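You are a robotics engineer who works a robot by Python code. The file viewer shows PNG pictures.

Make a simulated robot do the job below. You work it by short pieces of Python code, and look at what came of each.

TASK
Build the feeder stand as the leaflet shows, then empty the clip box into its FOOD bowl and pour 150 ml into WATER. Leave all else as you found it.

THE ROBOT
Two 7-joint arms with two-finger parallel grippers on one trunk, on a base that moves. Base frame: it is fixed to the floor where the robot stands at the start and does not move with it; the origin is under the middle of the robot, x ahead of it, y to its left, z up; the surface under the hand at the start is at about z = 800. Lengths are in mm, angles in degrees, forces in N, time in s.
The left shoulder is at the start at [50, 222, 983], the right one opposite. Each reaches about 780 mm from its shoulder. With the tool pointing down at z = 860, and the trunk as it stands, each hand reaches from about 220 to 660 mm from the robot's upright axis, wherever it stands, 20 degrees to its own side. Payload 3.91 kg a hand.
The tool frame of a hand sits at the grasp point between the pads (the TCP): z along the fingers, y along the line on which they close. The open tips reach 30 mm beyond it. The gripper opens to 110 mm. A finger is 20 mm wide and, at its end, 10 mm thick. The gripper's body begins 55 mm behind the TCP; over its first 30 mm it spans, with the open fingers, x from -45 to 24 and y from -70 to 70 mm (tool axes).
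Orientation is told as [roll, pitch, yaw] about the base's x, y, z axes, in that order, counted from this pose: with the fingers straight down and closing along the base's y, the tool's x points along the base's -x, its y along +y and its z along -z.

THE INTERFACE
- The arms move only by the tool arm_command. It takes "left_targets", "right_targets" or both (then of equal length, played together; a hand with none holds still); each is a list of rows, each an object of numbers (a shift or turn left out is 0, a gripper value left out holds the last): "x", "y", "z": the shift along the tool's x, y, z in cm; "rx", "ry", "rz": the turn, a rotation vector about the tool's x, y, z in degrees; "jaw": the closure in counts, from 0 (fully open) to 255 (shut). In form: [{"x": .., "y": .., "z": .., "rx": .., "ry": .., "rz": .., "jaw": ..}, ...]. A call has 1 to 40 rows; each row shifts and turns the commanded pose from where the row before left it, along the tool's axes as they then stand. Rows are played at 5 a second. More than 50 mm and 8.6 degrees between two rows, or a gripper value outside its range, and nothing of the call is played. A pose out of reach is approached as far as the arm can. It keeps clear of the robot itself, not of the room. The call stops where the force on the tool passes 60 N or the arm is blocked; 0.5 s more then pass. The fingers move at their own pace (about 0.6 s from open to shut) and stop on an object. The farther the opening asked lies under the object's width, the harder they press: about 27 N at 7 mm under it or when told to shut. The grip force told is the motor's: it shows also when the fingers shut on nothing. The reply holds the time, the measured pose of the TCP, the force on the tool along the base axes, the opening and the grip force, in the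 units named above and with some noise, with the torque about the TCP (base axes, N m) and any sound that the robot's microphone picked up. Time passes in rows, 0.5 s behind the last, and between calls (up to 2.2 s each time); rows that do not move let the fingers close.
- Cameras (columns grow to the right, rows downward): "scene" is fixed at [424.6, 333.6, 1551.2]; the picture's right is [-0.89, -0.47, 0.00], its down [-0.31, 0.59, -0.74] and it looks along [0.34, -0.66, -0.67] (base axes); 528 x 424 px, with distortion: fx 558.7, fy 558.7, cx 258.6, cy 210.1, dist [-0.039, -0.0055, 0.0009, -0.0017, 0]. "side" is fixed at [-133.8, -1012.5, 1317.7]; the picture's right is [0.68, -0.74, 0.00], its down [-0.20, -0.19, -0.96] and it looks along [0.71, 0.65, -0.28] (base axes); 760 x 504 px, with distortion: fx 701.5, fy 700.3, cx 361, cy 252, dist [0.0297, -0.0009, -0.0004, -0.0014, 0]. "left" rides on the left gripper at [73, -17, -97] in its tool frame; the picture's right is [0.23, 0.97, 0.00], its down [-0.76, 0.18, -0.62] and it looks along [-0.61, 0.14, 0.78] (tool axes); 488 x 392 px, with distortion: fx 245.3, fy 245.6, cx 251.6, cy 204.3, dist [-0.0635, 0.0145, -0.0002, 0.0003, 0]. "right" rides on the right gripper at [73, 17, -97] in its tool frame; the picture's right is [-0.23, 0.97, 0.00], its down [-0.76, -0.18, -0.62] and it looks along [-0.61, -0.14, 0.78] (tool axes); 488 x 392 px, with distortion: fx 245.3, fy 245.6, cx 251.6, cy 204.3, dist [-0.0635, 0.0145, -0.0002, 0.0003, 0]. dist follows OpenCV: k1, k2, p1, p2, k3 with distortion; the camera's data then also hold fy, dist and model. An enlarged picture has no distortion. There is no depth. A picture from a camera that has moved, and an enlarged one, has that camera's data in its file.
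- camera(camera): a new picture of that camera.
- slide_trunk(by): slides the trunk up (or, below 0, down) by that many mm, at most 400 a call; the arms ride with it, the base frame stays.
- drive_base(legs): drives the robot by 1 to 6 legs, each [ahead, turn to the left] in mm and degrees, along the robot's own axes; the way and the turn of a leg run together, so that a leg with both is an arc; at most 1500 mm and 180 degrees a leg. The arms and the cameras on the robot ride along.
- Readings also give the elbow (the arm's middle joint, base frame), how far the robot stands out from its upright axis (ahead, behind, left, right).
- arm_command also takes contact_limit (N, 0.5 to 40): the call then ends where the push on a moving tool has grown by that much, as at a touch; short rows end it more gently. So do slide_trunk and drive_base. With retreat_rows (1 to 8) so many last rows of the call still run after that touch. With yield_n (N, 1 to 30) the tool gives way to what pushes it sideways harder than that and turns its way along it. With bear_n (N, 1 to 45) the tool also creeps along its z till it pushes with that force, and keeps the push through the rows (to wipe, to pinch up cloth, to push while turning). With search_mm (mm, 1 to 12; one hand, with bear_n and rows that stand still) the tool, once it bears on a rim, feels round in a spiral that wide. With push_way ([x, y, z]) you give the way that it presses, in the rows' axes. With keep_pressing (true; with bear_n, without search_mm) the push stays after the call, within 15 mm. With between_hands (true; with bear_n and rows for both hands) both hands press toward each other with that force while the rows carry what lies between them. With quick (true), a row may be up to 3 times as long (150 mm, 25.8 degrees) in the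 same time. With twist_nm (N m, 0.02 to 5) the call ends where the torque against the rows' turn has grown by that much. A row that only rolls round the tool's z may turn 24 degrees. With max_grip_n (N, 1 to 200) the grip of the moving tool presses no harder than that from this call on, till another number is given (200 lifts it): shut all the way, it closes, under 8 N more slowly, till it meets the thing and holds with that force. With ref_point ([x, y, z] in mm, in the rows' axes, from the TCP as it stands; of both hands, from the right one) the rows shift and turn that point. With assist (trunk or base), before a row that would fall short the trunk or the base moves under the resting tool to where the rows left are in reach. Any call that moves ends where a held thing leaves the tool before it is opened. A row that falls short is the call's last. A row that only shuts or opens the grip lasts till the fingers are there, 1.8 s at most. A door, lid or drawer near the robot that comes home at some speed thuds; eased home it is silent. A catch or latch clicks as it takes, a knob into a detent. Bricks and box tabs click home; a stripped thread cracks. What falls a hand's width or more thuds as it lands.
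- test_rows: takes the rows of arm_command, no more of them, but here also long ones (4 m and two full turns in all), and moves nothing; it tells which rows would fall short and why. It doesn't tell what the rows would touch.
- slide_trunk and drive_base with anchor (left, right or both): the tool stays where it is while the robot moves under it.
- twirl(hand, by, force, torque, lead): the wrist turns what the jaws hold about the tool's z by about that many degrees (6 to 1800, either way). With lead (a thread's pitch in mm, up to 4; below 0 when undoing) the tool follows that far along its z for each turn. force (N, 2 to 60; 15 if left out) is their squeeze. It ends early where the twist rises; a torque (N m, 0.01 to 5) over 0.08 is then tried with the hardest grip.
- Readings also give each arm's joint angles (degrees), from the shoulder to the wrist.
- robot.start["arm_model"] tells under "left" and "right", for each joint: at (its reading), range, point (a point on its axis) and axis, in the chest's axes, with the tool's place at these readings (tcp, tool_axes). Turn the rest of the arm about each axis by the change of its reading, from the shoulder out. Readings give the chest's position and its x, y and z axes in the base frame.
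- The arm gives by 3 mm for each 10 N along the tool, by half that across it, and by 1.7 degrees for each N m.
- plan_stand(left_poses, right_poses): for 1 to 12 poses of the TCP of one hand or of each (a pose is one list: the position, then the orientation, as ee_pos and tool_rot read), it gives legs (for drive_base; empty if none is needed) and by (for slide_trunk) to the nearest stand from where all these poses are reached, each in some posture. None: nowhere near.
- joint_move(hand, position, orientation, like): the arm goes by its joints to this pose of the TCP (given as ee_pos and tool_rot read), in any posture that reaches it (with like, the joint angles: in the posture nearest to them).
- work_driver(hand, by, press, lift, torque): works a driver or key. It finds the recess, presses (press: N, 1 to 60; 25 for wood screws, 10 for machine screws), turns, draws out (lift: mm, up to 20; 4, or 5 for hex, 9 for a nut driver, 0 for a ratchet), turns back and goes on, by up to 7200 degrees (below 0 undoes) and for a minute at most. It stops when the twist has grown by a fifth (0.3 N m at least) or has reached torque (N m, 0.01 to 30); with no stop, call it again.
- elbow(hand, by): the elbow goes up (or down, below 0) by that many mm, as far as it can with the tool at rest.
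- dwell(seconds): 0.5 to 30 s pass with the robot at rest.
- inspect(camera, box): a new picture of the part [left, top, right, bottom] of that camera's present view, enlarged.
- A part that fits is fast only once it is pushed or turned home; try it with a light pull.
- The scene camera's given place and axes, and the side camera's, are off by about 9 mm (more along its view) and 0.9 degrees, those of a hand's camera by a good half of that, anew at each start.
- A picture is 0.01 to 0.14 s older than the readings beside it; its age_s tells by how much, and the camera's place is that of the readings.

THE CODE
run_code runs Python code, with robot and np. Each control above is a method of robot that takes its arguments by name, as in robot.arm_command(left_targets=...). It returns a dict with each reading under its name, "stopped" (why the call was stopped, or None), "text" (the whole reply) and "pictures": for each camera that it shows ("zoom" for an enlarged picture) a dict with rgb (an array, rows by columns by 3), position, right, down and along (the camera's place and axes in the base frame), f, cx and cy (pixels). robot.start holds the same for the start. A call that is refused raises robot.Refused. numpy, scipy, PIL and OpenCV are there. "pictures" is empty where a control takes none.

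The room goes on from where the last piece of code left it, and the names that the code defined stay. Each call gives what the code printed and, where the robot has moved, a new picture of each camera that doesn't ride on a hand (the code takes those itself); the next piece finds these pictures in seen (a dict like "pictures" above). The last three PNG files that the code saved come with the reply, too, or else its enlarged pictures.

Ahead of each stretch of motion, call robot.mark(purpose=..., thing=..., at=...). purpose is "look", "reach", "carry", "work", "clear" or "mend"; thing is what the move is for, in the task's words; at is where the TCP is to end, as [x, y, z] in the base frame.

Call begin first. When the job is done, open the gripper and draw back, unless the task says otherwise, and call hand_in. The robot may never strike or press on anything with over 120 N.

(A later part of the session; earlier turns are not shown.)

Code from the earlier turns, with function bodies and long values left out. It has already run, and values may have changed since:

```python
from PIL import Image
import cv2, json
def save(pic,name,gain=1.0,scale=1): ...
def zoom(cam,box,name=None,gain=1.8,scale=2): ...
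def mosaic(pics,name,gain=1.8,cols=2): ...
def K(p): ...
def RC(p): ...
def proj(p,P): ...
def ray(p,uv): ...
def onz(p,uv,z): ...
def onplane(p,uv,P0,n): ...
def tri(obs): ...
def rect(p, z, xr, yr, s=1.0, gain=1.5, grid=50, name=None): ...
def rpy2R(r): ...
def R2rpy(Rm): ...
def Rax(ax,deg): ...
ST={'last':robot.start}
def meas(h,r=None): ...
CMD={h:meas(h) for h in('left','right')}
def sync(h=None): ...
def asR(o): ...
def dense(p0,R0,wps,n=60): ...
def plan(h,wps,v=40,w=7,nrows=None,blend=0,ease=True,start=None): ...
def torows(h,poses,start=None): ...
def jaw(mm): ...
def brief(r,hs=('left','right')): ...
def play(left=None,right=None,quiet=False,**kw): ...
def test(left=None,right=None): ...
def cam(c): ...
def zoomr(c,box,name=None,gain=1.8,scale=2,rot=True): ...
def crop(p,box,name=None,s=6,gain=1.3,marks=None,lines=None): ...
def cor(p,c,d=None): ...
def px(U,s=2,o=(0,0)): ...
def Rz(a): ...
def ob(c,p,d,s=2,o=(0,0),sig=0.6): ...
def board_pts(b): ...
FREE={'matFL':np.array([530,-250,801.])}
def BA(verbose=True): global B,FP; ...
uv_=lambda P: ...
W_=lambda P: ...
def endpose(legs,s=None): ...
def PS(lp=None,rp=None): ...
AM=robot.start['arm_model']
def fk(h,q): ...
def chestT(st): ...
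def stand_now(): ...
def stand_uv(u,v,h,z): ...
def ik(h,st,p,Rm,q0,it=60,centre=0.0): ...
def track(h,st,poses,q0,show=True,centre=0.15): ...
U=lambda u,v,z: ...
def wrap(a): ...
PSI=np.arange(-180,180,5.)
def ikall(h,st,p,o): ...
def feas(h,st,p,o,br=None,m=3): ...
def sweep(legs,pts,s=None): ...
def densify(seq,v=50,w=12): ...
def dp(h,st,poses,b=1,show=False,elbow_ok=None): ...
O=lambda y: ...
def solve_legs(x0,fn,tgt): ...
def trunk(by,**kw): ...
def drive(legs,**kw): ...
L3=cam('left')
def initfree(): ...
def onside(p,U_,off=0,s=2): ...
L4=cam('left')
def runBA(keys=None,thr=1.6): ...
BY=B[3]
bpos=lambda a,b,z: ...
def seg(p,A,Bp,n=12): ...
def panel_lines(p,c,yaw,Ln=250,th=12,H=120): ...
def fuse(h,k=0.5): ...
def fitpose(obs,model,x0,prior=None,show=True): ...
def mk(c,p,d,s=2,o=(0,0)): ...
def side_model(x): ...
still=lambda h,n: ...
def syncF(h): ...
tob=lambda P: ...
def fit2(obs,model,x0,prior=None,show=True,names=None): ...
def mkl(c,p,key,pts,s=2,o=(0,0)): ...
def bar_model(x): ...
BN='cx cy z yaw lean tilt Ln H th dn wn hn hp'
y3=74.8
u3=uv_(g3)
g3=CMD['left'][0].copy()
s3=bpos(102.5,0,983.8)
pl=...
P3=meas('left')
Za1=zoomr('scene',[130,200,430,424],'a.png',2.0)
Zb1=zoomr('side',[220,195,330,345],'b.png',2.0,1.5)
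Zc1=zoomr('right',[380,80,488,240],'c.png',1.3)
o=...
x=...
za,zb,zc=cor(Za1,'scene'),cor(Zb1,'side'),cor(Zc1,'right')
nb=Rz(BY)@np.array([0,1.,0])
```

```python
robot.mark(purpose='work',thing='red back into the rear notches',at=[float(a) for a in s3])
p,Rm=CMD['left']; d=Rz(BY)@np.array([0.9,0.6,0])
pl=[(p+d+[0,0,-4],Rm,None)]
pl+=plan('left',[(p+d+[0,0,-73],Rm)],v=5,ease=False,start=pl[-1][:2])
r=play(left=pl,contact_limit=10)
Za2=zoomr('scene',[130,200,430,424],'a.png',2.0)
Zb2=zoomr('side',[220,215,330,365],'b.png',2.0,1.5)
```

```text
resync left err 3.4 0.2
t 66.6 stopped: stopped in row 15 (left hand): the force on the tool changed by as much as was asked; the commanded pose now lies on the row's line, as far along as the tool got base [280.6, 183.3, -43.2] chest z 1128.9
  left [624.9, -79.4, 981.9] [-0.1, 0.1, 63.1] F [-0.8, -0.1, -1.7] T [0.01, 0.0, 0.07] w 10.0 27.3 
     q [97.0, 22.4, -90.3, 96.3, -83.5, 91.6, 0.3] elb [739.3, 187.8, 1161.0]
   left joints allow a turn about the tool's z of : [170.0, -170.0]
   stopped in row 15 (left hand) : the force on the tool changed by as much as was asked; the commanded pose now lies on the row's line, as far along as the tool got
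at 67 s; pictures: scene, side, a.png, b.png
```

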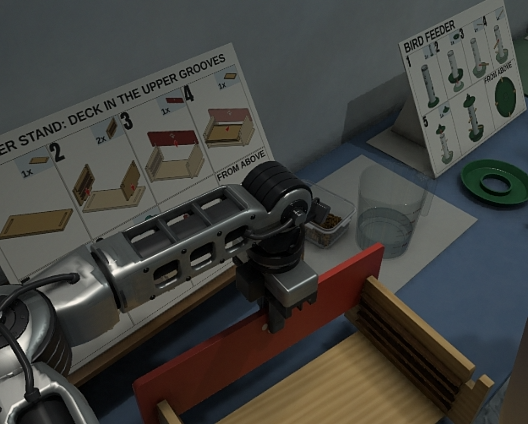

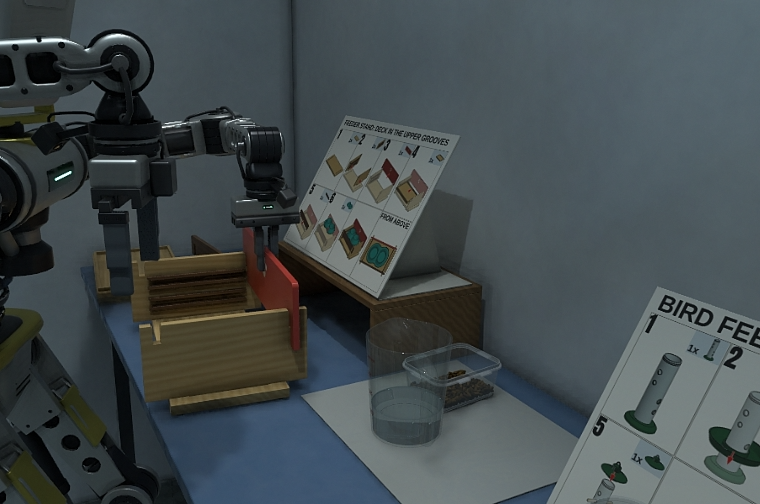

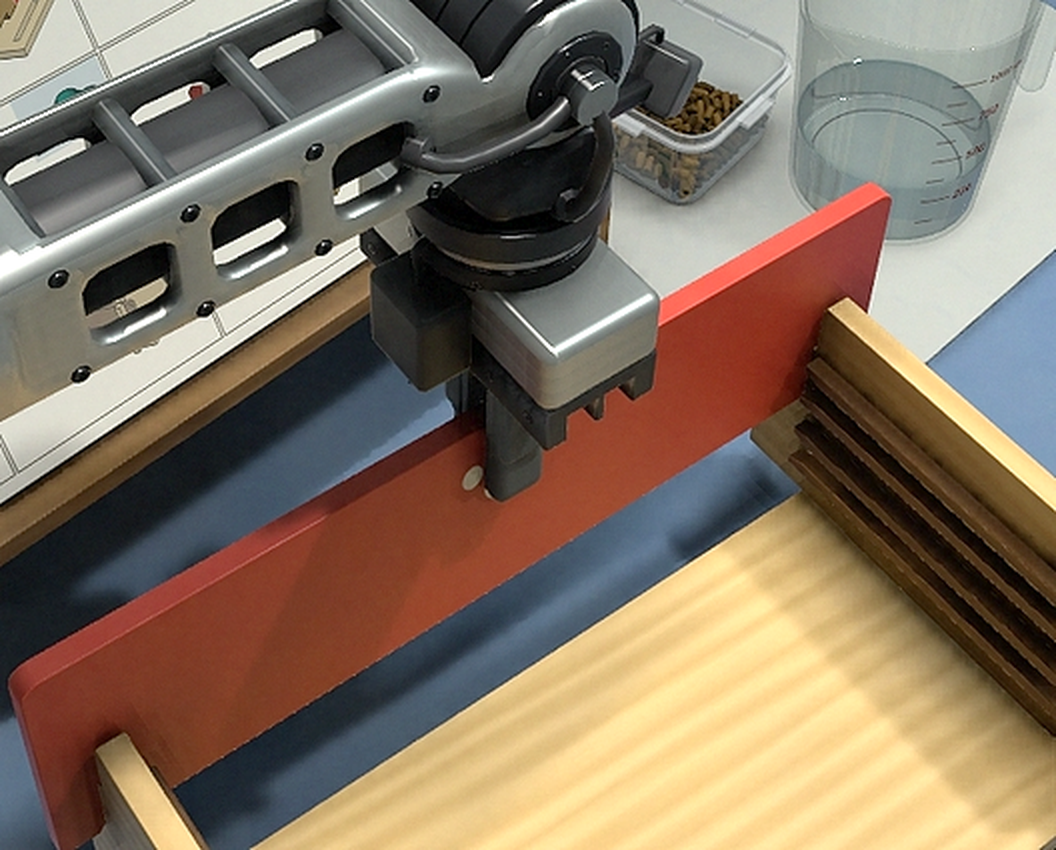

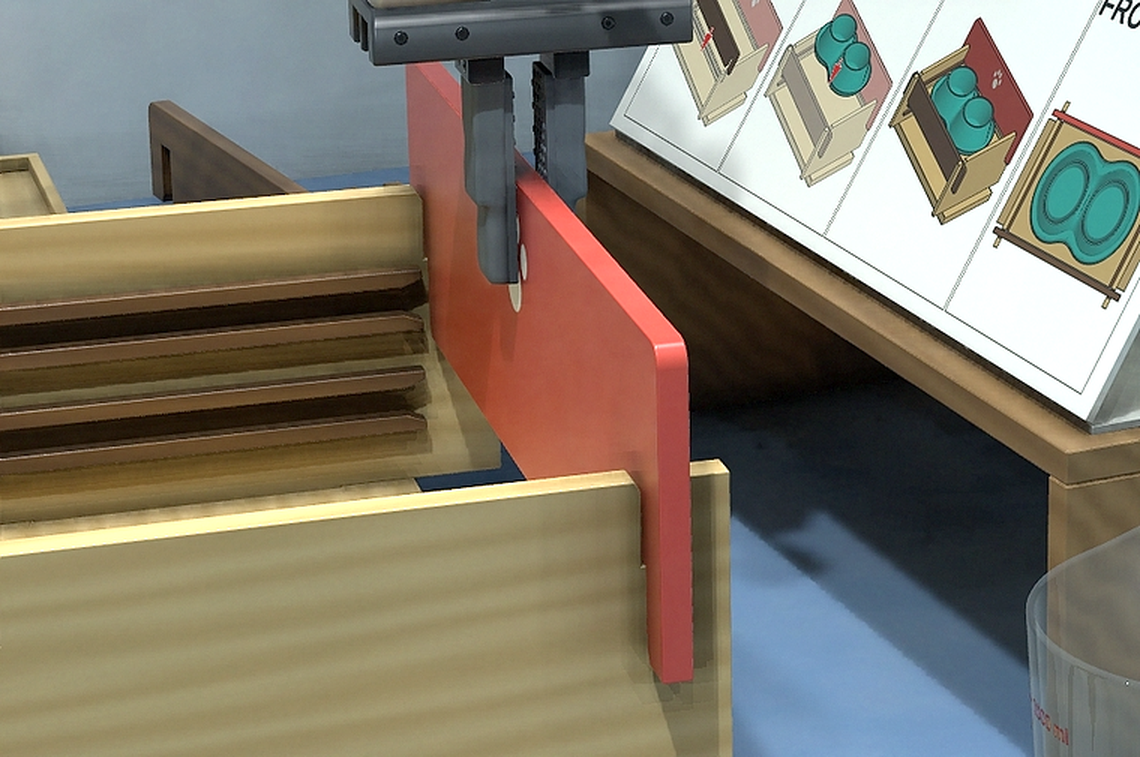

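```python
robot.mark(purpose='clear',thing='red back',at=[float(a) for a in s3+[0,0,60]])
p,Rm=CMD['left']
r=play(left=[(p,Rm,jaw(42)),(p+[0,0,16],Rm,None),(p+[0,0,60],Rm,None)]); sync('left')
def Hor(yaw,pitch=0,flip=False):
    z=Rz(yaw)@np.array([np.cos(np.radians(pitch)),0,-np.sin(np.radians(pitch))]); x=Rz(yaw)@np.array([0,-1.,0])*(-1 if flip else 1); return np.c_[x,np.cross(z,x),z]
dC=(FREE['dFR']+FREE['dFL']+FREE['dBR']+FREE['dBL'])/4; dd=(FREE['dBR']+FREE['dBL']-FREE['dFR']-FREE['dFL'])/2; de=(FREE['dFL']+FREE['dBL']-FREE['dFR']-FREE['dBR'])/2
DY=np.degrees(np.arctan2(de[1],de[0]))-90; print(dC,uv_(dC),np.linalg.norm(dd),np.linalg.norm(de),DY,np.degrees(np.arctan2(dd[1],dd[0])))
dpos=lambda a,b,z: np.r_[(dC+Rz(DY)@np.array([a,b,0]))[:2],z]
sD=densify([(dpos(-160,0,828),Hor(DY)),(dpos(-92,0,826),Hor(DY)),(dpos(-110,0,900),Hor(DY)),(U(230,560,905),Hor(DY)),(bpos(-330,120,905),Hor(BY)),(bpos(-330,0,903),Hor(BY)),(bpos(-92,0,903),Hor(BY)),(bpos(-160,0,903),Hor(BY))],v=70,w=20)
def dp2(h,st,poses,b=1,show=0,wall=770):
    best=None; hist=[]; ax=np.array(st[:2])
    for p,Rm in poses:
        r=ikall(h,st,p,Rm)
        if r is None: return -99
        wr=p-190*Rm[:,2]
        if np.linalg.norm(wr[:2]-ax)<250: return -98
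        Q,mar,E=r; Eu=uv_(E); rg=np.array(AM[h]['range']); M=np.minimum(Q[b]-rg[:,0],rg[:,1]-Q[b]); M[:,3]=np.minimum((rg[3,1]-Q[b,:,3])*1.5,(Q[b,:,3]-15))
        m=M.min(1); ok=(Eu[:,1]<wall)&((Eu[:,2]>1030)|(Eu[:,0]<300))&(np.linalg.norm(E[:,:2]-ax,axis=1)>240); m=np.where(ok,m,-50)
        if best is None: best=m; bp=np.arange(len(m))
        else:
            D=np.abs(Q[b][:,None,:]-Qp[None,:,:]).max(2)<40; C=np.where(D,best[None,:]-1e-3*np.abs(PSI[:,None]-PSI[None,:])+1e-3*mp[None,:],-99); bp=C.argmax(1); best=np.minimum(np.take_along_axis(np.where(D,best[None,:],-99),bp[:,None],1)[:,0],m)
        Qp=Q[b]; mp=m; hist.append((bp,Q[b],M,p,Eu))
    if show:
        i=best.argmax(); L_=[]
        for bp,Qb,M,p,Eu in hist[::-1]: L_.append((np.round(uv_(p)).tolist(),float(PSI[i]),np.round(Qb[i]).tolist(),round(M[i].min()),int(M[i].argmin()+1),np.round(Eu[i]).tolist())); i=bp[i]
        for l in L_[::-1][::show]: print(l)
    return round(float(best.max()),1)
res=[]
for u in (-150,-220,-290):
  for v in (200,300,400,460):
    for hh in (0,-12,-24,-36):
      for z in (1000,1130,1200):
        res.append((max(dp2('left',stand_uv(u,v,hh,z),sD,b) for b in (1,)),u,v,hh,z))
res.sort(reverse=True); print(res[:25])
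dp2('left',stand_uv(*res[0][1:]),sD,show=2)
```

```text
t 67.9 stopped: None base [280.6, 183.3, -43.2] chest z 1129.0
  left [625.5, -79.2, 1043.7] [-0.1, 0.1, 63.1] F [0.4, 0.4, -0.2] T [0.0, -0.01, 0.0] w 41.9 0.1 
     q [102.5, 21.5, -86.1, 93.0, -78.0, 97.8, -1.0] elb [732.8, 185.5, 1191.8]
   left joints allow a turn about the tool's z of : [170.0, -200.0]
[672.4 461.7 834.8] [483.1 657.2 834.8] 182.5913653129125 302.3710789800564 -25.18995042163796 -25.162244947701723
[(23.0, -290, 300, -24, 1130), (22.9, -290, 300, -36, 1200), (18.0, -290, 300, -24, 1200), (18.0, -290, 200, -12, 1130), (17.7, -290, 400, -36, 1130), (15.8, -290, 300, -36, 1130), (15.7, -290, 200, -24, 1130), (6.1, -290, 200, -36, 1130), (5.8, -290, 300, -12, 1130), (5.7, -290, 200, 0, 1000), (-4.1, -290, 300, -24, 1000), (-8.7, -290, 200, -24, 1000), (-10.1, -290, 300, -12, 1000), (-50.0, -290, 400, -24, 1000), (-50.0, -290, 200, -12, 1000), (-98, -150, 460, 0, 1200), (-98, -150, 460, 0, 1130), (-98, -150, 460, 0, 1000), (-98, -150, 460, -12, 1200), (-98, -150, 460, -12, 1130), (-98, -150, 460, -24, 1200), (-98, -150, 460, -24, 1130), (-98, -150, 460, -36, 1200), (-98, -150, 460, -36, 1130), (-98, -150, 400, 0, 1200)]
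([324.0, 674.0, 828.0], 55.0, [-13.0, 78.0, -36.0, 82.0, 103.0, 53.0, 76.0], 53, 1, [-38.0, 747.0, 1053.0])
([383.0, 668.0, 863.0], 110.0, [-14.0, 51.0, 10.0, 77.0, 59.0, 14.0, 85.0], 52, 1, [-82.0, 706.0, 946.0])
([326.0, 632.0, 902.0], 115.0, [-28.0, 44.0, 23.0, 100.0, 112.0, 10.0, 27.0], 38, 1, [-144.0, 711.0, 938.0])
([230.0, 560.0, 905.0], 125.0, [-38.0, 26.0, 24.0, 123.0, 132.0, 15.0, -8.0], 28, 1, [-233.0, 671.0, 912.0])
([216.0, 434.0, 905.0], 130.0, [-25.0, 38.0, -9.0, 129.0, 122.0, 46.0, -5.0], 23, 4, [-155.0, 680.0, 906.0])
([202.0, 308.0, 905.0], 130.0, [13.0, 40.0, -55.0, 122.0, 124.0, 77.0, -5.0], 33, 4, [-23.0, 619.0, 899.0])
([186.0, 189.0, 903.0], 130.0, [34.0, 22.0, -75.0, 106.0, 128.0, 92.0, -4.0], 23, 6, [32.0, 500.0, 897.0])
([304.0, 173.0, 903.0], 120.0, [45.0, 21.0, -72.0, 87.0, 138.0, 76.0, 3.0], 26, 5, [70.0, 482.0, 932.0])
([422.0, 157.0, 903.0], 120.0, [54.0, 12.0, -66.0, 54.0, 136.0, 55.0, 12.0], 28, 5, [86.0, 423.0, 962.0])
at 68 s; pictures: scene, side
```

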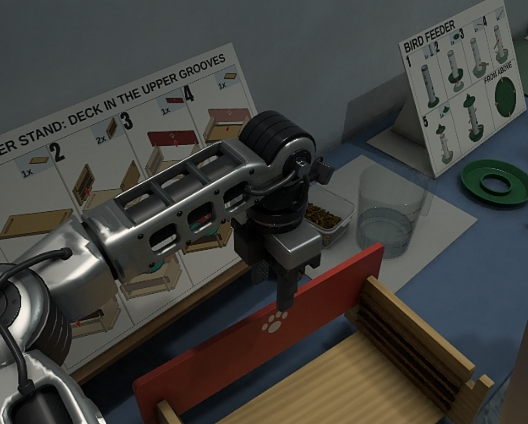

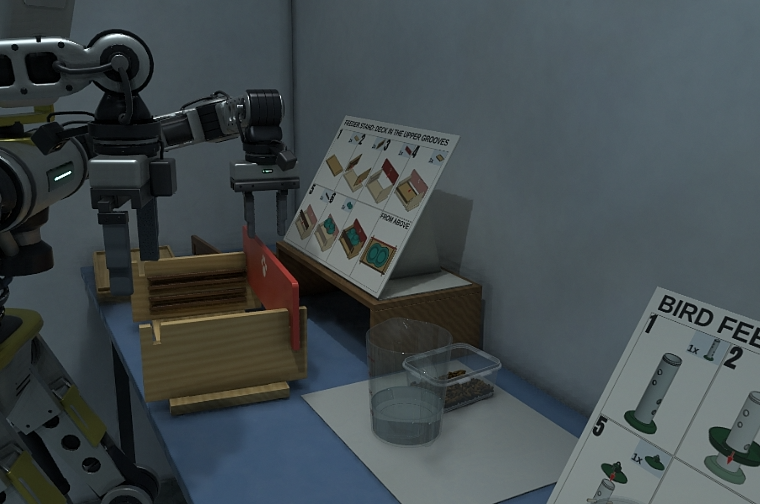

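```python
res=[]
for u in (-250,-280,-310):
  for v in (240,290,340):
    for hh in (-10,-17,-24):
      for z in (1080,1130):
        a=dp2('left',stand_uv(u,v,hh,z),sD,0); b=dp2('left',stand_uv(u,v,hh,z),sD,1); res.append((a,b,u,v,hh,z))
res.sort(reverse=True); print(res[:20])
dp2('left',stand_uv(*res[0][2:]),sD,0,show=1)
a=rect(cor(L3,'left'),0,(-1200,600),(-400,1200),0.4,1.4,200); b=rect(cor(L4,'left'),0,(-1200,600),(-400,1200),0.4,1.4,200)
for im in (a,b):
    c=U(-280,290,0); cv2.circle(im,(int((1200-c[1])*0.4),int((600-c[0])*0.4)),int(293*0.4),(255,0,0),1)
Image.fromarray(np.hstack([a,b])).save('a.png')
```

```text
[(16.1, 16.1, -310, 240, -10, 1130), (14.4, 20.5, -310, 240, -17, 1080), (14.0, 14.0, -310, 240, -24, 1080), (13.5, 23.9, -310, 240, -10, 1080), (13.3, 15.4, -310, 290, -24, 1080), (13.1, 13.1, -280, 240, -17, 1080), (12.5, 27.6, -310, 240, -17, 1130), (12.5, 16.5, -310, 290, -17, 1130), (11.6, 25.6, -280, 240, -10, 1130), (11.6, 12.6, -280, 290, -10, 1130), (10.6, 19.9, -280, 240, -10, 1080), (9.5, 14.2, -280, 290, -17, 1080), (9.3, 27.2, -310, 290, -24, 1130), (9.2, 24.6, -310, 240, -24, 1130), (8.5, 25.1, -280, 240, -17, 1130), (8.3, 8.3, -280, 290, -24, 1080), (8.1, 9.7, -280, 340, -24, 1080), (8.0, 26.1, -280, 290, -17, 1130), (7.3, 7.3, -250, 290, -17, 1080), (7.2, 19.1, -250, 290, -10, 1130)]
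([324.0, 674.0, 828.0], 80.0, [26.0, 62.0, -55.0, 60.0, -107.0, -35.0, -86.0], 45, 4, [-101.0, 687.0, 994.0])
([392.0, 667.0, 826.0], 80.0, [46.0, 48.0, -73.0, 33.0, -117.0, -36.0, -68.0], 18, 4, [-31.0, 628.0, 985.0])
([383.0, 668.0, 863.0], 80.0, [45.0, 58.0, -71.0, 50.0, -107.0, -31.0, -79.0], 35, 4, [-54.0, 666.0, 1010.0])
([374.0, 669.0, 900.0], 80.0, [45.0, 65.0, -70.0, 61.0, -99.0, -27.0, -87.0], 46, 4, [-71.0, 689.0, 1033.0])
([326.0, 632.0, 902.0], 80.0, [30.0, 71.0, -58.0, 81.0, -79.0, -30.0, -112.0], 60, 7, [-110.0, 712.0, 1039.0])
([278.0, 596.0, 903.0], 80.0, [12.0, 75.0, -44.0, 97.0, -68.0, -36.0, -127.0], 45, 7, [-140.0, 724.0, 1043.0])
([230.0, 560.0, 905.0], 80.0, [-5.0, 75.0, -31.0, 110.0, -62.0, -43.0, -138.0], 34, 7, [-163.0, 730.0, 1044.0])
([223.0, 497.0, 905.0], 80.0, [27.0, 74.0, -67.0, 115.0, -54.0, -54.0, -147.0], 25, 7, [-122.0, 718.0, 1043.0])
([216.0, 434.0, 905.0], 80.0, [52.0, 66.0, -96.0, 118.0, -47.0, -67.0, -151.0], 21, 7, [-69.0, 691.0, 1043.0])
([209.0, 371.0, 905.0], 80.0, [65.0, 54.0, -110.0, 118.0, -41.0, -80.0, -153.0], 19, 7, [-14.0, 646.0, 1043.0])
([202.0, 308.0, 905.0], 80.0, [71.0, 40.0, -117.0, 116.0, -33.0, -90.0, -154.0], 18, 7, [30.0, 586.0, 1043.0])
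([194.0, 248.0, 904.0], 80.0, [74.0, 27.0, -119.0, 111.0, -26.0, -97.0, -153.0], 18, 6, [55.0, 521.0, 1043.0])
([186.0, 189.0, 903.0], 85.0, [71.0, 16.0, -116.0, 103.0, -23.0, -99.0, -156.0], 16, 6, [58.0, 467.0, 1028.0])
([245.0, 181.0, 903.0], 65.0, [83.0, 9.0, -128.0, 92.0, -9.0, -91.0, -142.0], 19, 3, [72.0, 430.0, 1084.0])
([304.0, 173.0, 903.0], 60.0, [84.0, 6.0, -129.0, 79.0, -7.0, -79.0, -139.0], 18, 3, [71.0, 415.0, 1088.0])
([363.0, 165.0, 903.0], 60.0, [81.0, 3.0, -127.0, 61.0, -8.0, -66.0, -139.0], 20, 3, [66.0, 397.0, 1073.0])
([422.0, 157.0, 903.0], 60.0, [75.0, -7.0, -126.0, 31.0, -9.0, -48.0, -137.0], 16, 4, [46.0, 352.0, 1042.0])
([354.0, 166.0, 903.0], 60.0, [82.0, 3.0, -128.0, 64.0, -7.0, -68.0, -139.0], 19, 3, [67.0, 400.0, 1076.0])
at 68 s; pictures: a.png
```

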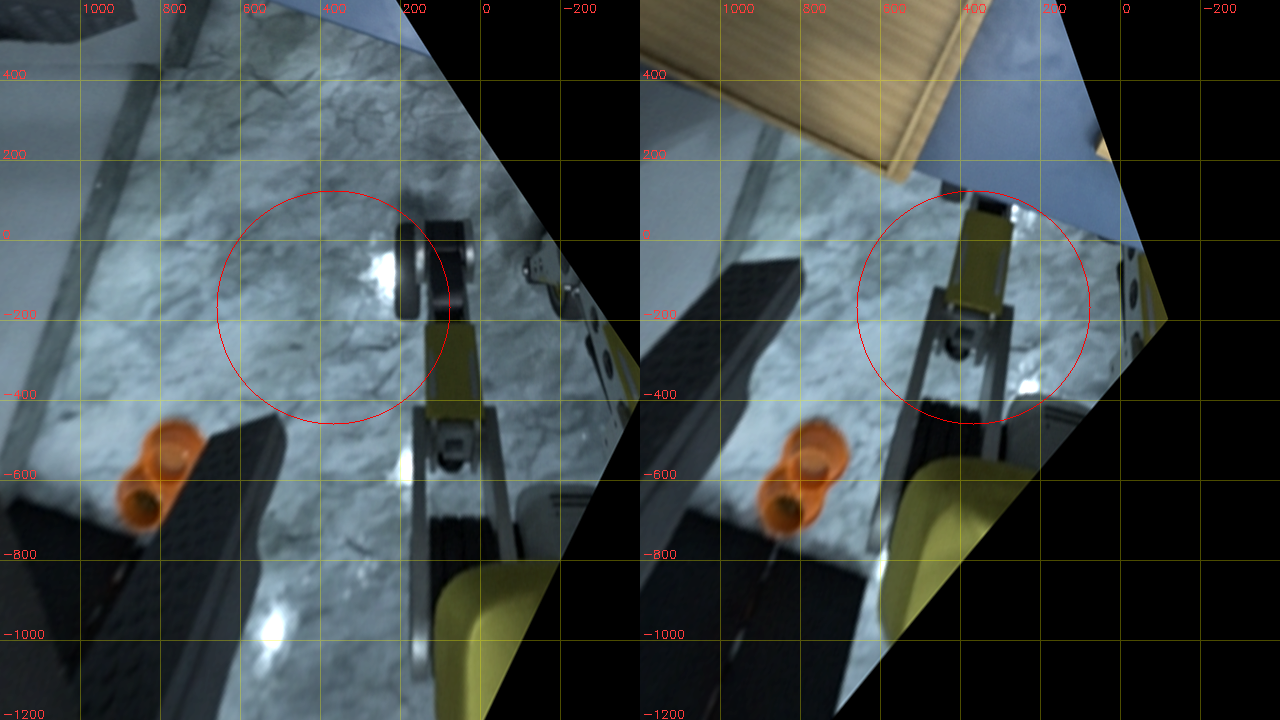

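```python
tgt=stand_uv(-285,265,-10,1130)
legs=solve_legs([30,-360,-16],lambda x:[[-130,x[0]],[x[1],x[2]]],tgt); print(legs)
robot.mark(purpose='reach',thing='deck',at=[float(a) for a in U(144,240,1044)])
r=drive(legs)
L10=cam('left'); R10=cam('right'); save(L10,'a.png',1.4,2); save(R10,'b.png',1.4,2)
seqD=[(U(240,480,940),Hor(DY,45)),(dpos(-215,0,835),Hor(DY)),(dpos(-92,0,826),Hor(DY)),(dpos(-110,0,900),Hor(DY)),(U(230,560,905),Hor(DY)),(bpos(-330,120,905),Hor(BY)),(bpos(-330,0,903),Hor(BY)),(bpos(-92,0,903),Hor(BY))]
pl=plan('left',seqD,v=49,w=8.5,ease=False); print(len(pl)); t=test(left=pl[:40])
```

```text
[[-130.0, 37.7], [-365.3, -23.7]]
t 72.3 stopped: None base [-189.8, 351.0, -29.5] chest z 1127.1
  left [209.3, 178.2, 1043.8] [-0.1, -0.1, 76.8] F [0.3, -0.4, -0.4] T [0.01, -0.03, 0.03] w 41.9 0.0 
     q [102.4, 21.5, -86.1, 93.0, -78.1, 97.7, -0.9] elb [249.0, 460.0, 1190.4]
  right [-113.3, -178.8, 1122.0] [0.0, 0.0, -29.6] F [0.1, 0.2, -0.5] T [-0.01, -0.01, 0.02] w 110.2 0.1 
     q [9.4, 120.0, 3.4, 105.2, 122.2, -94.4, 14.9] elb [-387.0, -91.6, 1279.8]
  stand uv [-294.7  269. ] -10.3 stands out [491.0, 293.0, 371.0, 548.0]
32
left hand would fall short: row 8, 21, 22, 23, 24, 25, 26, 27 (row 8: joint 5 at its end (1 is at the shoulder); short by 30.0 mm and 6.0 degrees; another posture of the arm reaches the last pose; with assist the robot looks for a place from which the rows are in reach)
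at 72 s; pictures: scene, side, a.png, b.png
```

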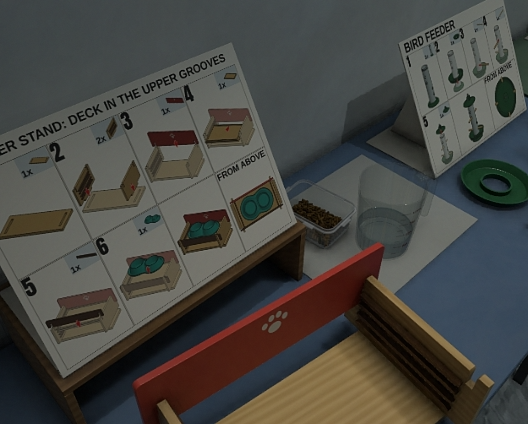

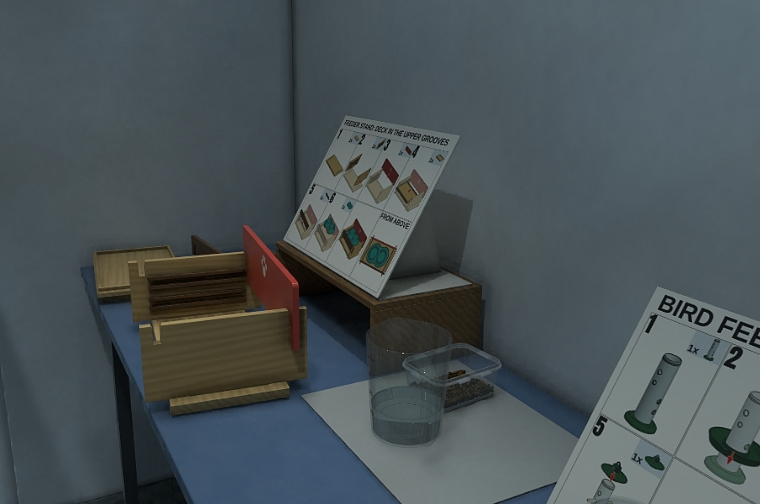

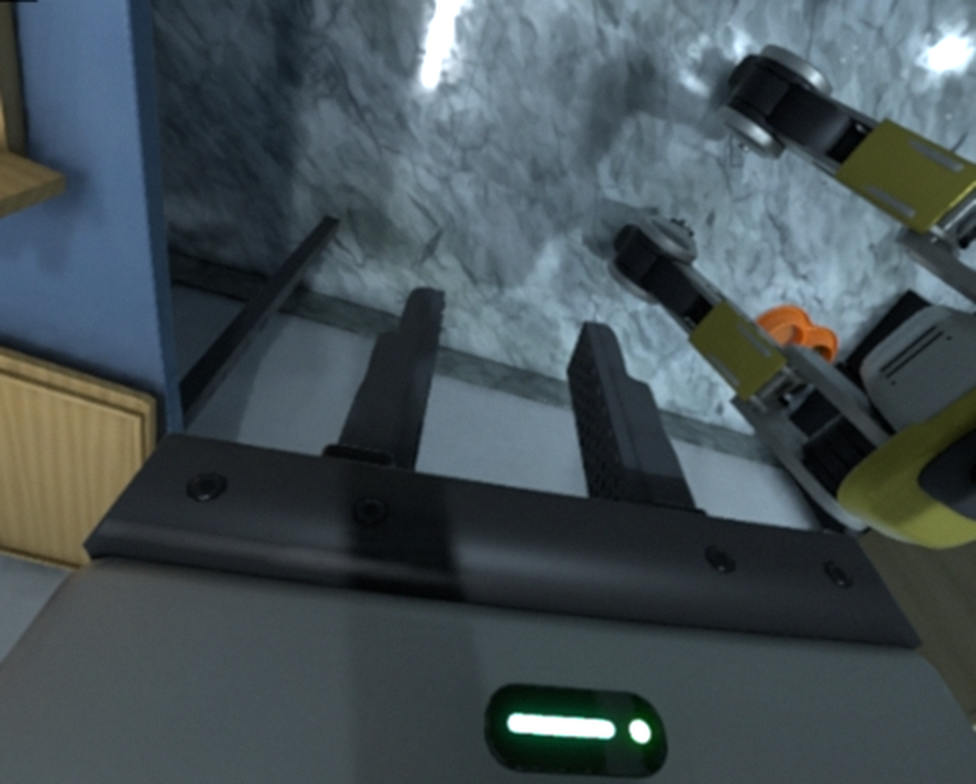

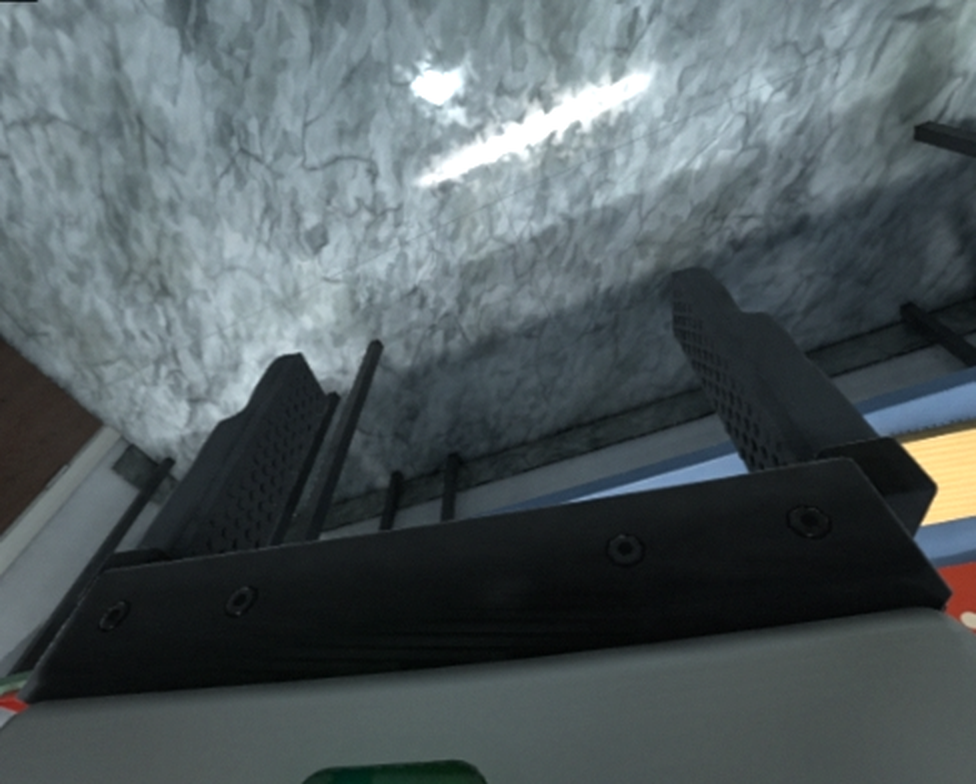

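```python
HF=lambda y,p=0: Hor(y,p,True)
st=stand_now()
sD2=densify([(dpos(-230,0,832),HF(DY)),(dpos(-92,0,826),HF(DY)),(dpos(-110,0,900),HF(DY)),(U(230,560,905),HF(DY)),(bpos(-330,120,905),HF(BY)),(bpos(-330,0,903),HF(BY)),(bpos(-92,0,903),HF(BY))],v=70,w=20)
print(dp2('left',st,sD2,0,show=2))
pre=dpos(-230,0,832)
Q,mar,E=ikall('left',st,pre,HF(DY))
for ps in (60,75,90,105,120): i=int(np.where(PSI==ps)[0][0]); print(ps,np.round(Q[0,i]),round(mar[0,i]),np.round(uv_(E[i])))
qg=Q[0,int(np.where(PSI==90)[0][0])]
def jsweep(h,q0,q1,st=None,n=8):
    c,Rc=chestT(st or stand_now())
    for t in np.linspace(0,1,n+1):
        q=np.array(q0)+t*(np.array(q1)-np.array(q0)); f,F,pts,_=fk(h,q); W=lambda p:np.round(uv_(Rc@p+c)).tolist()
        print(round(t,2),'tip',W(f+30*F[:,2]),'cam',W(f+F@np.array([80,0,-97])),'wrist',W(pts[5]),'elbow',W(pts[3]))
jsweep('left',ST['last']['left_joint angles'],qg)
print(R2rpy(HF(DY)), np.abs(rpy2R(R2rpy(HF(DY)))-HF(DY)).max())
```

```text
([254.0, 681.0, 832.0], 65.0, [5.0, 75.0, -49.0, 86.0, -87.0, -45.0, 75.0], 70, 6, [-133.0, 754.0, 1035.0])
([392.0, 667.0, 826.0], 100.0, [30.0, 50.0, -44.0, 50.0, -125.0, -26.0, 100.0], 35, 4, [-54.0, 674.0, 958.0])
([374.0, 669.0, 900.0], 100.0, [21.0, 60.0, -33.0, 72.0, -102.0, -16.0, 78.0], 57, 4, [-89.0, 716.0, 987.0])
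([278.0, 596.0, 903.0], 120.0, [-12.0, 46.0, 2.0, 104.0, -48.0, -13.0, 4.0], 54, 1, [-188.0, 695.0, 921.0])
([223.0, 497.0, 905.0], 135.0, [-16.0, 34.0, -4.0, 120.0, -41.0, -24.0, -19.0], 36, 4, [-221.0, 651.0, 883.0])
([209.0, 371.0, 905.0], 135.0, [6.0, 37.0, -40.0, 120.0, -52.0, -53.0, -10.0], 36, 4, [-135.0, 637.0, 883.0])
([194.0, 248.0, 904.0], 135.0, [28.0, 24.0, -68.0, 110.0, -53.0, -73.0, -8.0], 42, 6, [-52.0, 555.0, 882.0])
([245.0, 181.0, 903.0], 115.0, [50.0, 14.0, -86.0, 91.0, -39.0, -80.0, 5.0], 35, 6, [29.0, 491.0, 941.0])
([363.0, 165.0, 903.0], 100.0, [63.0, 5.0, -92.0, 60.0, -30.0, -63.0, 19.0], 28, 2, [59.0, 439.0, 992.0])
16.6
60 [ 16.  76. -64.  86. -83. -49.  76.] 58 [-121.  754. 1046.]
75 [ -9.  69. -29.  86. -94. -39.  75.] 57 [-155.  750. 1012.]
90 [ -16.   60.  -11.   86. -108.  -28.   79.] 50 [-183.  736.  975.]
105 [ -18.   50.    2.   86. -130.  -19.   91.] 34 [-203.  711.  939.]
120 [ -16.   40.   12.   86. -171.  -14.  123.] -7 [-213.  679.  905.]
0.0 tip [139.0, 238.0, 1012.0] cam [147.0, 159.0, 1139.0] wrist [139.0, 238.0, 1232.0] elbow [84.0, 519.0, 1189.0]
0.12 tip [158.0, 192.0, 978.0] cam [201.0, 171.0, 1120.0] wrist [176.0, 275.0, 1181.0] elbow [87.0, 543.0, 1120.0]
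0.25 tip [198.0, 175.0, 954.0] cam [259.0, 217.0, 1084.0] wrist [204.0, 321.0, 1118.0] elbow [71.0, 570.0, 1056.0]
0.38 tip [252.0, 197.0, 926.0] cam [305.0, 293.0, 1029.0] wrist [218.0, 377.0, 1048.0] elbow [39.0, 599.0, 1003.0]
0.5 tip [304.0, 261.0, 888.0] cam [324.0, 390.0, 961.0] wrist [213.0, 439.0, 979.0] elbow [-5.0, 629.0, 964.0]
0.62 tip [337.0, 358.0, 847.0] cam [311.0, 497.0, 897.0] wrist [190.0, 507.0, 917.0] elbow [-54.0, 659.0, 943.0]
0.75 tip [341.0, 474.0, 816.0] cam [271.0, 602.0, 850.0] wrist [153.0, 575.0, 870.0] elbow [-104.0, 687.0, 939.0]
0.88 tip [320.0, 587.0, 810.0] cam [218.0, 696.0, 829.0] wrist [109.0, 641.0, 842.0] elbow [-148.0, 713.0, 951.0]
1.0 tip [284.0, 678.0, 832.0] cam [166.0, 771.0, 832.0] wrist [65.0, 701.0, 832.0] elbow [-183.0, 735.0, 976.0]
[  90.     0.  -115.2] 1.1102230246251565e-16
at 72 s; pictures: none, as the robot has not moved
```

```python
pre=dpos(-255,0,836)
Q,mar,E=ikall('left',st,pre,HF(DY)); qg=Q[0,int(np.where(PSI==90)[0][0])]
def jmove(h,p,Rm,like):
    r=robot.joint_move(hand=h,position=[float(a) for a in p],orientation=[float(a) for a in R2rpy(asR(Rm))],like=[float(a) for a in like]); ST['last']=r; sync(); brief(r,[h]); return r
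robot.mark(purpose='reach',thing='deck',at=[float(a) for a in dpos(-92,0,826)])
r=jmove('left',pre,HF(DY),qg)
L11=cam('left'); save(L11,'a.png',1.6,2)
```

```text
t 77.0 stopped: None base [-190.2, 351.2, -29.5] chest z 1127.2
  left [440.8, 570.6, 836.1] [90.1, 0.1, -115.1] F [0.2, -0.5, 1.3] T [-0.01, 0.02, 0.0] w 41.9 0.0 
     q [-25.9, 59.6, -3.3, 90.1, -108.2, -29.4, 78.6] elb [47.5, 764.5, 980.6]
at 77 s; pictures: scene, side, a.png
```

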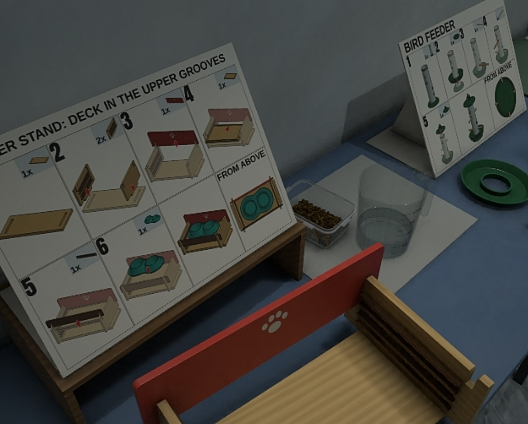

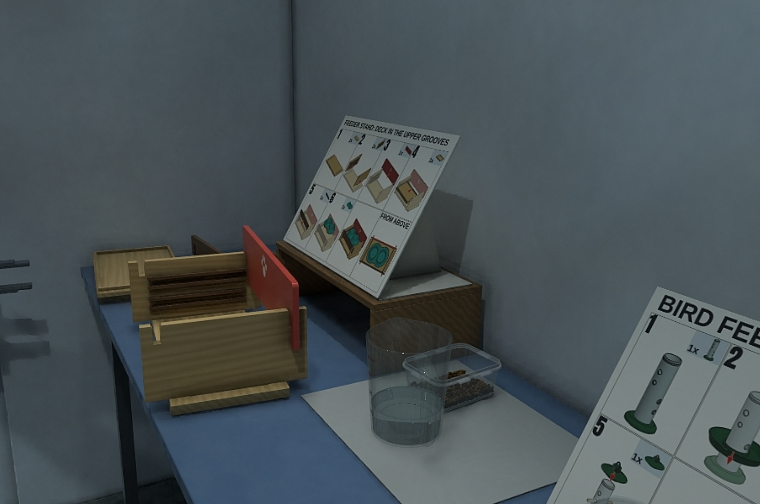

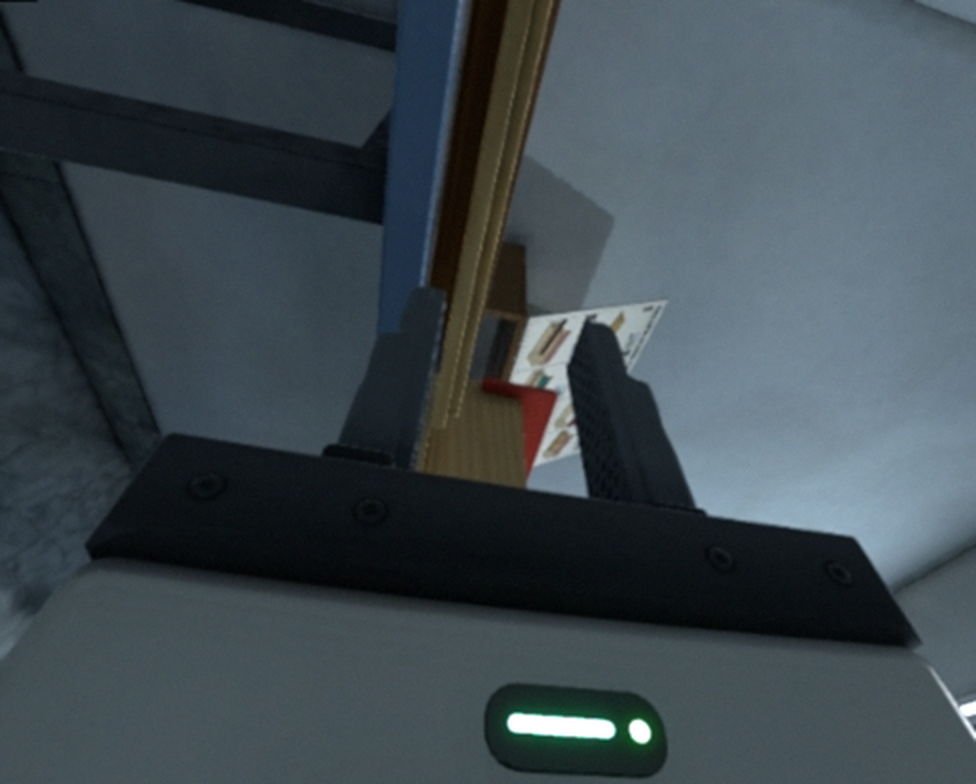

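```python
Zu1=zoomr('left',[200,0,300,90]); Zu2=zoomr('left',[190,70,290,160]); Zu3=zoomr('left',[185,140,285,230])
def planeview(pics,P0,ex,ey,xr,yr,s=4,gain=3,grid=10,name=None):
    xs=np.arange(xr[0],xr[1],1/s); ys=np.arange(yr[1],yr[0],-1/s); X,Y=np.meshgrid(xs,ys)
    P=np.array(P0)+X.reshape(-1,1)*np.array(ex)+Y.reshape(-1,1)*np.array(ey); out=np.zeros(X.shape+(3,))
    for p in pics:
        uv=proj(p,P).astype(np.float32); h,w=p['rgb'].shape[:2]; ok=((uv[:,0]>0)&(uv[:,0]<w-1)&(uv[:,1]>0)&(uv[:,1]<h-1)).reshape(X.shape)
        im=cv2.remap(p['rgb'],uv[:,0].reshape(X.shape),uv[:,1].reshape(X.shape),cv2.INTER_CUBIC); out[ok]=im[ok]
    im=np.clip(255*(out/255*gain)**0.8,0,255).astype(np.uint8).copy()
    for y in range(int(np.ceil(yr[0]/grid))*grid,int(yr[1]),grid):
        r_=int(round((yr[1]-y)*s)); cv2.line(im,(0,r_),(12,r_),(255,255,0),1); cv2.line(im,(im.shape[1]-12,r_),(im.shape[1],r_),(255,255,0),1); cv2.putText(im,str(y),(14,r_+4),0,0.38,(255,60,60),1)
    for x in range(int(np.ceil(xr[0]/(2*grid)))*2*grid,int(xr[1]),2*grid):
        c=int(round((x-xr[0])*s)); cv2.line(im,(c,0),(c,10),(255,255,0),1); cv2.putText(im,str(x),(c+2,20),0,0.38,(255,60,60),1)
    if name: Image.fromarray(im).save(name)
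    return im
exD=Rz(DY)@np.array([0,-1.,0])
planeview([cor(p,'left') for p in (L11,Zu1,Zu2,Zu3)],dpos(-95,0,0),exD,[0,0,1],(-110,190),(770,880),4.5,3,10,'a.png')
crop(Zu1,[0,0,488,392],'b.png',2,3)
print(cor(L11,'left')['position'],uv_(cor(L11,'left')['position']))
```

```text
[377.4 683.2 814.8] [131.7 769.3 814.8]
at 77 s; pictures: a.png, b.png
```

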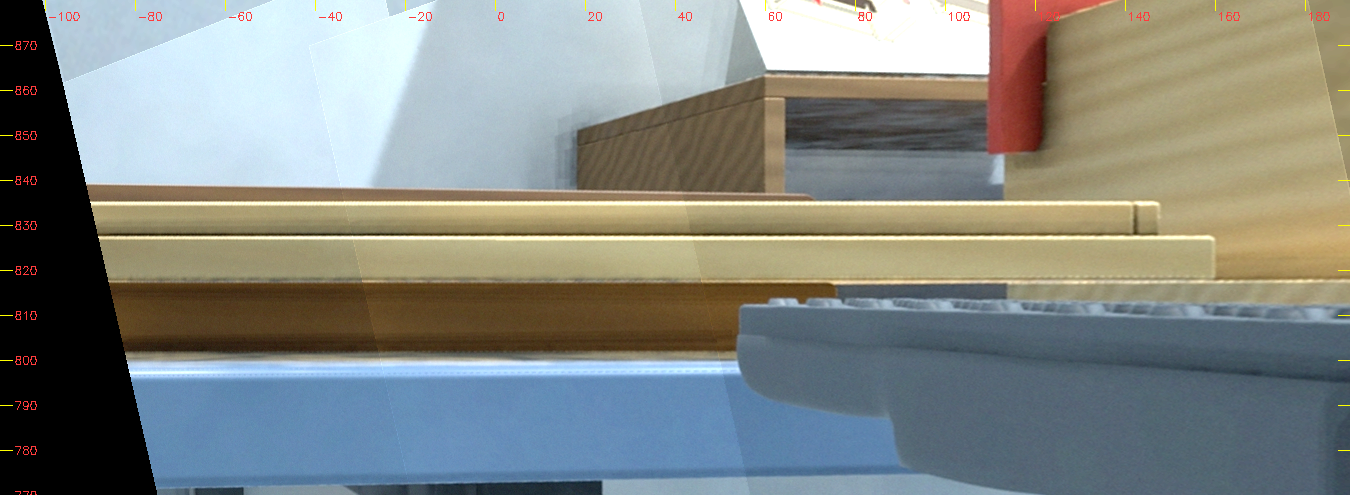

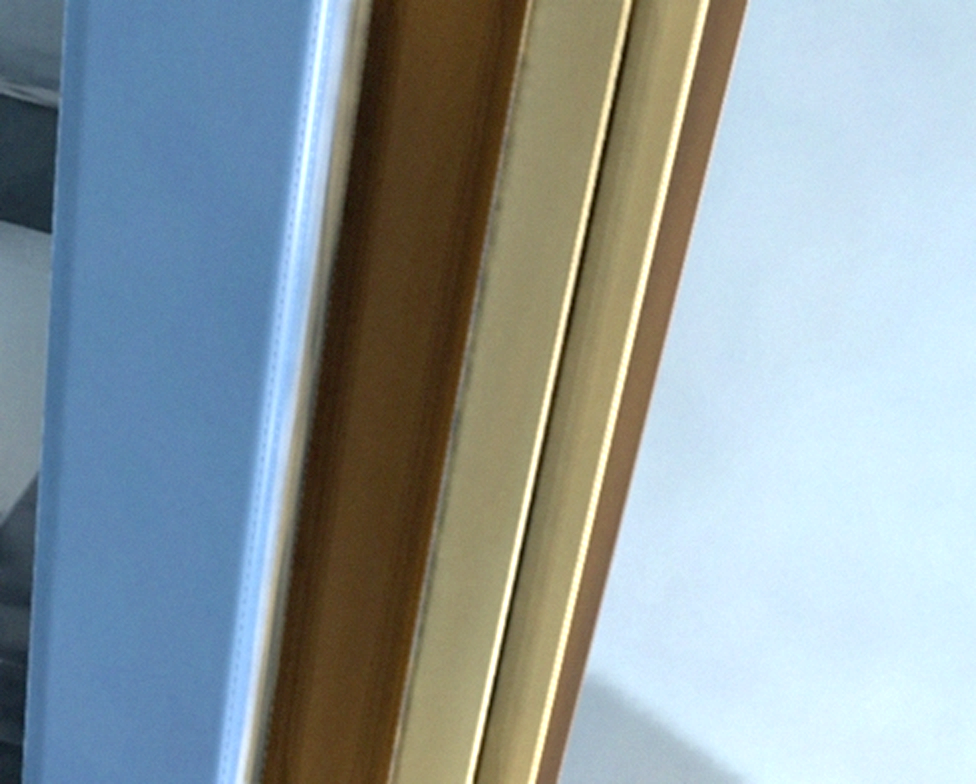

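```python
pl=plan('left',[(dpos(-140,0,828),HF(DY),jaw(24))],v=32)
r=play(left=pl); fuse('left',0.6)
Zv1=zoomr('left',[200,0,300,90]); Zv2=zoomr('left',[190,70,290,160]); Zv3=zoomr('left',[185,140,285,230]); L12=cam('left')
planeview([cor(p,'left') for p in (L12,Zv1,Zv2,Zv3)],dpos(-95,0,0),exD,[0,0,1],(-100,100),(780,870),6.5,3,10,'a.png')
Zsv=zoomr('side',[20,245,130,320],'b.png',2.4,1.5)
print((cor(L12,'left')['position']-dC)@Rz(DY),cor(L12,'left')['position'])
```

```text
t 78.6 stopped: None base [-190.2, 351.2, -29.5] chest z 1127.2
  left [545.0, 520.8, 827.6] [90.1, 0.0, -115.1] F [-0.5, -0.6, 0.2] T [0.0, -0.03, -0.02] w 23.8 0.0 
     q [13.1, 53.5, -28.6, 65.1, -121.0, -24.0, 91.4] elb [132.3, 692.4, 950.4]
   left joints allow a turn about the tool's z of : [290.0, -80.0]
[-246.7   73.8  -29.3] [480.5 633.5 805.5]
at 79 s; pictures: scene, side, a.png, b.png
```

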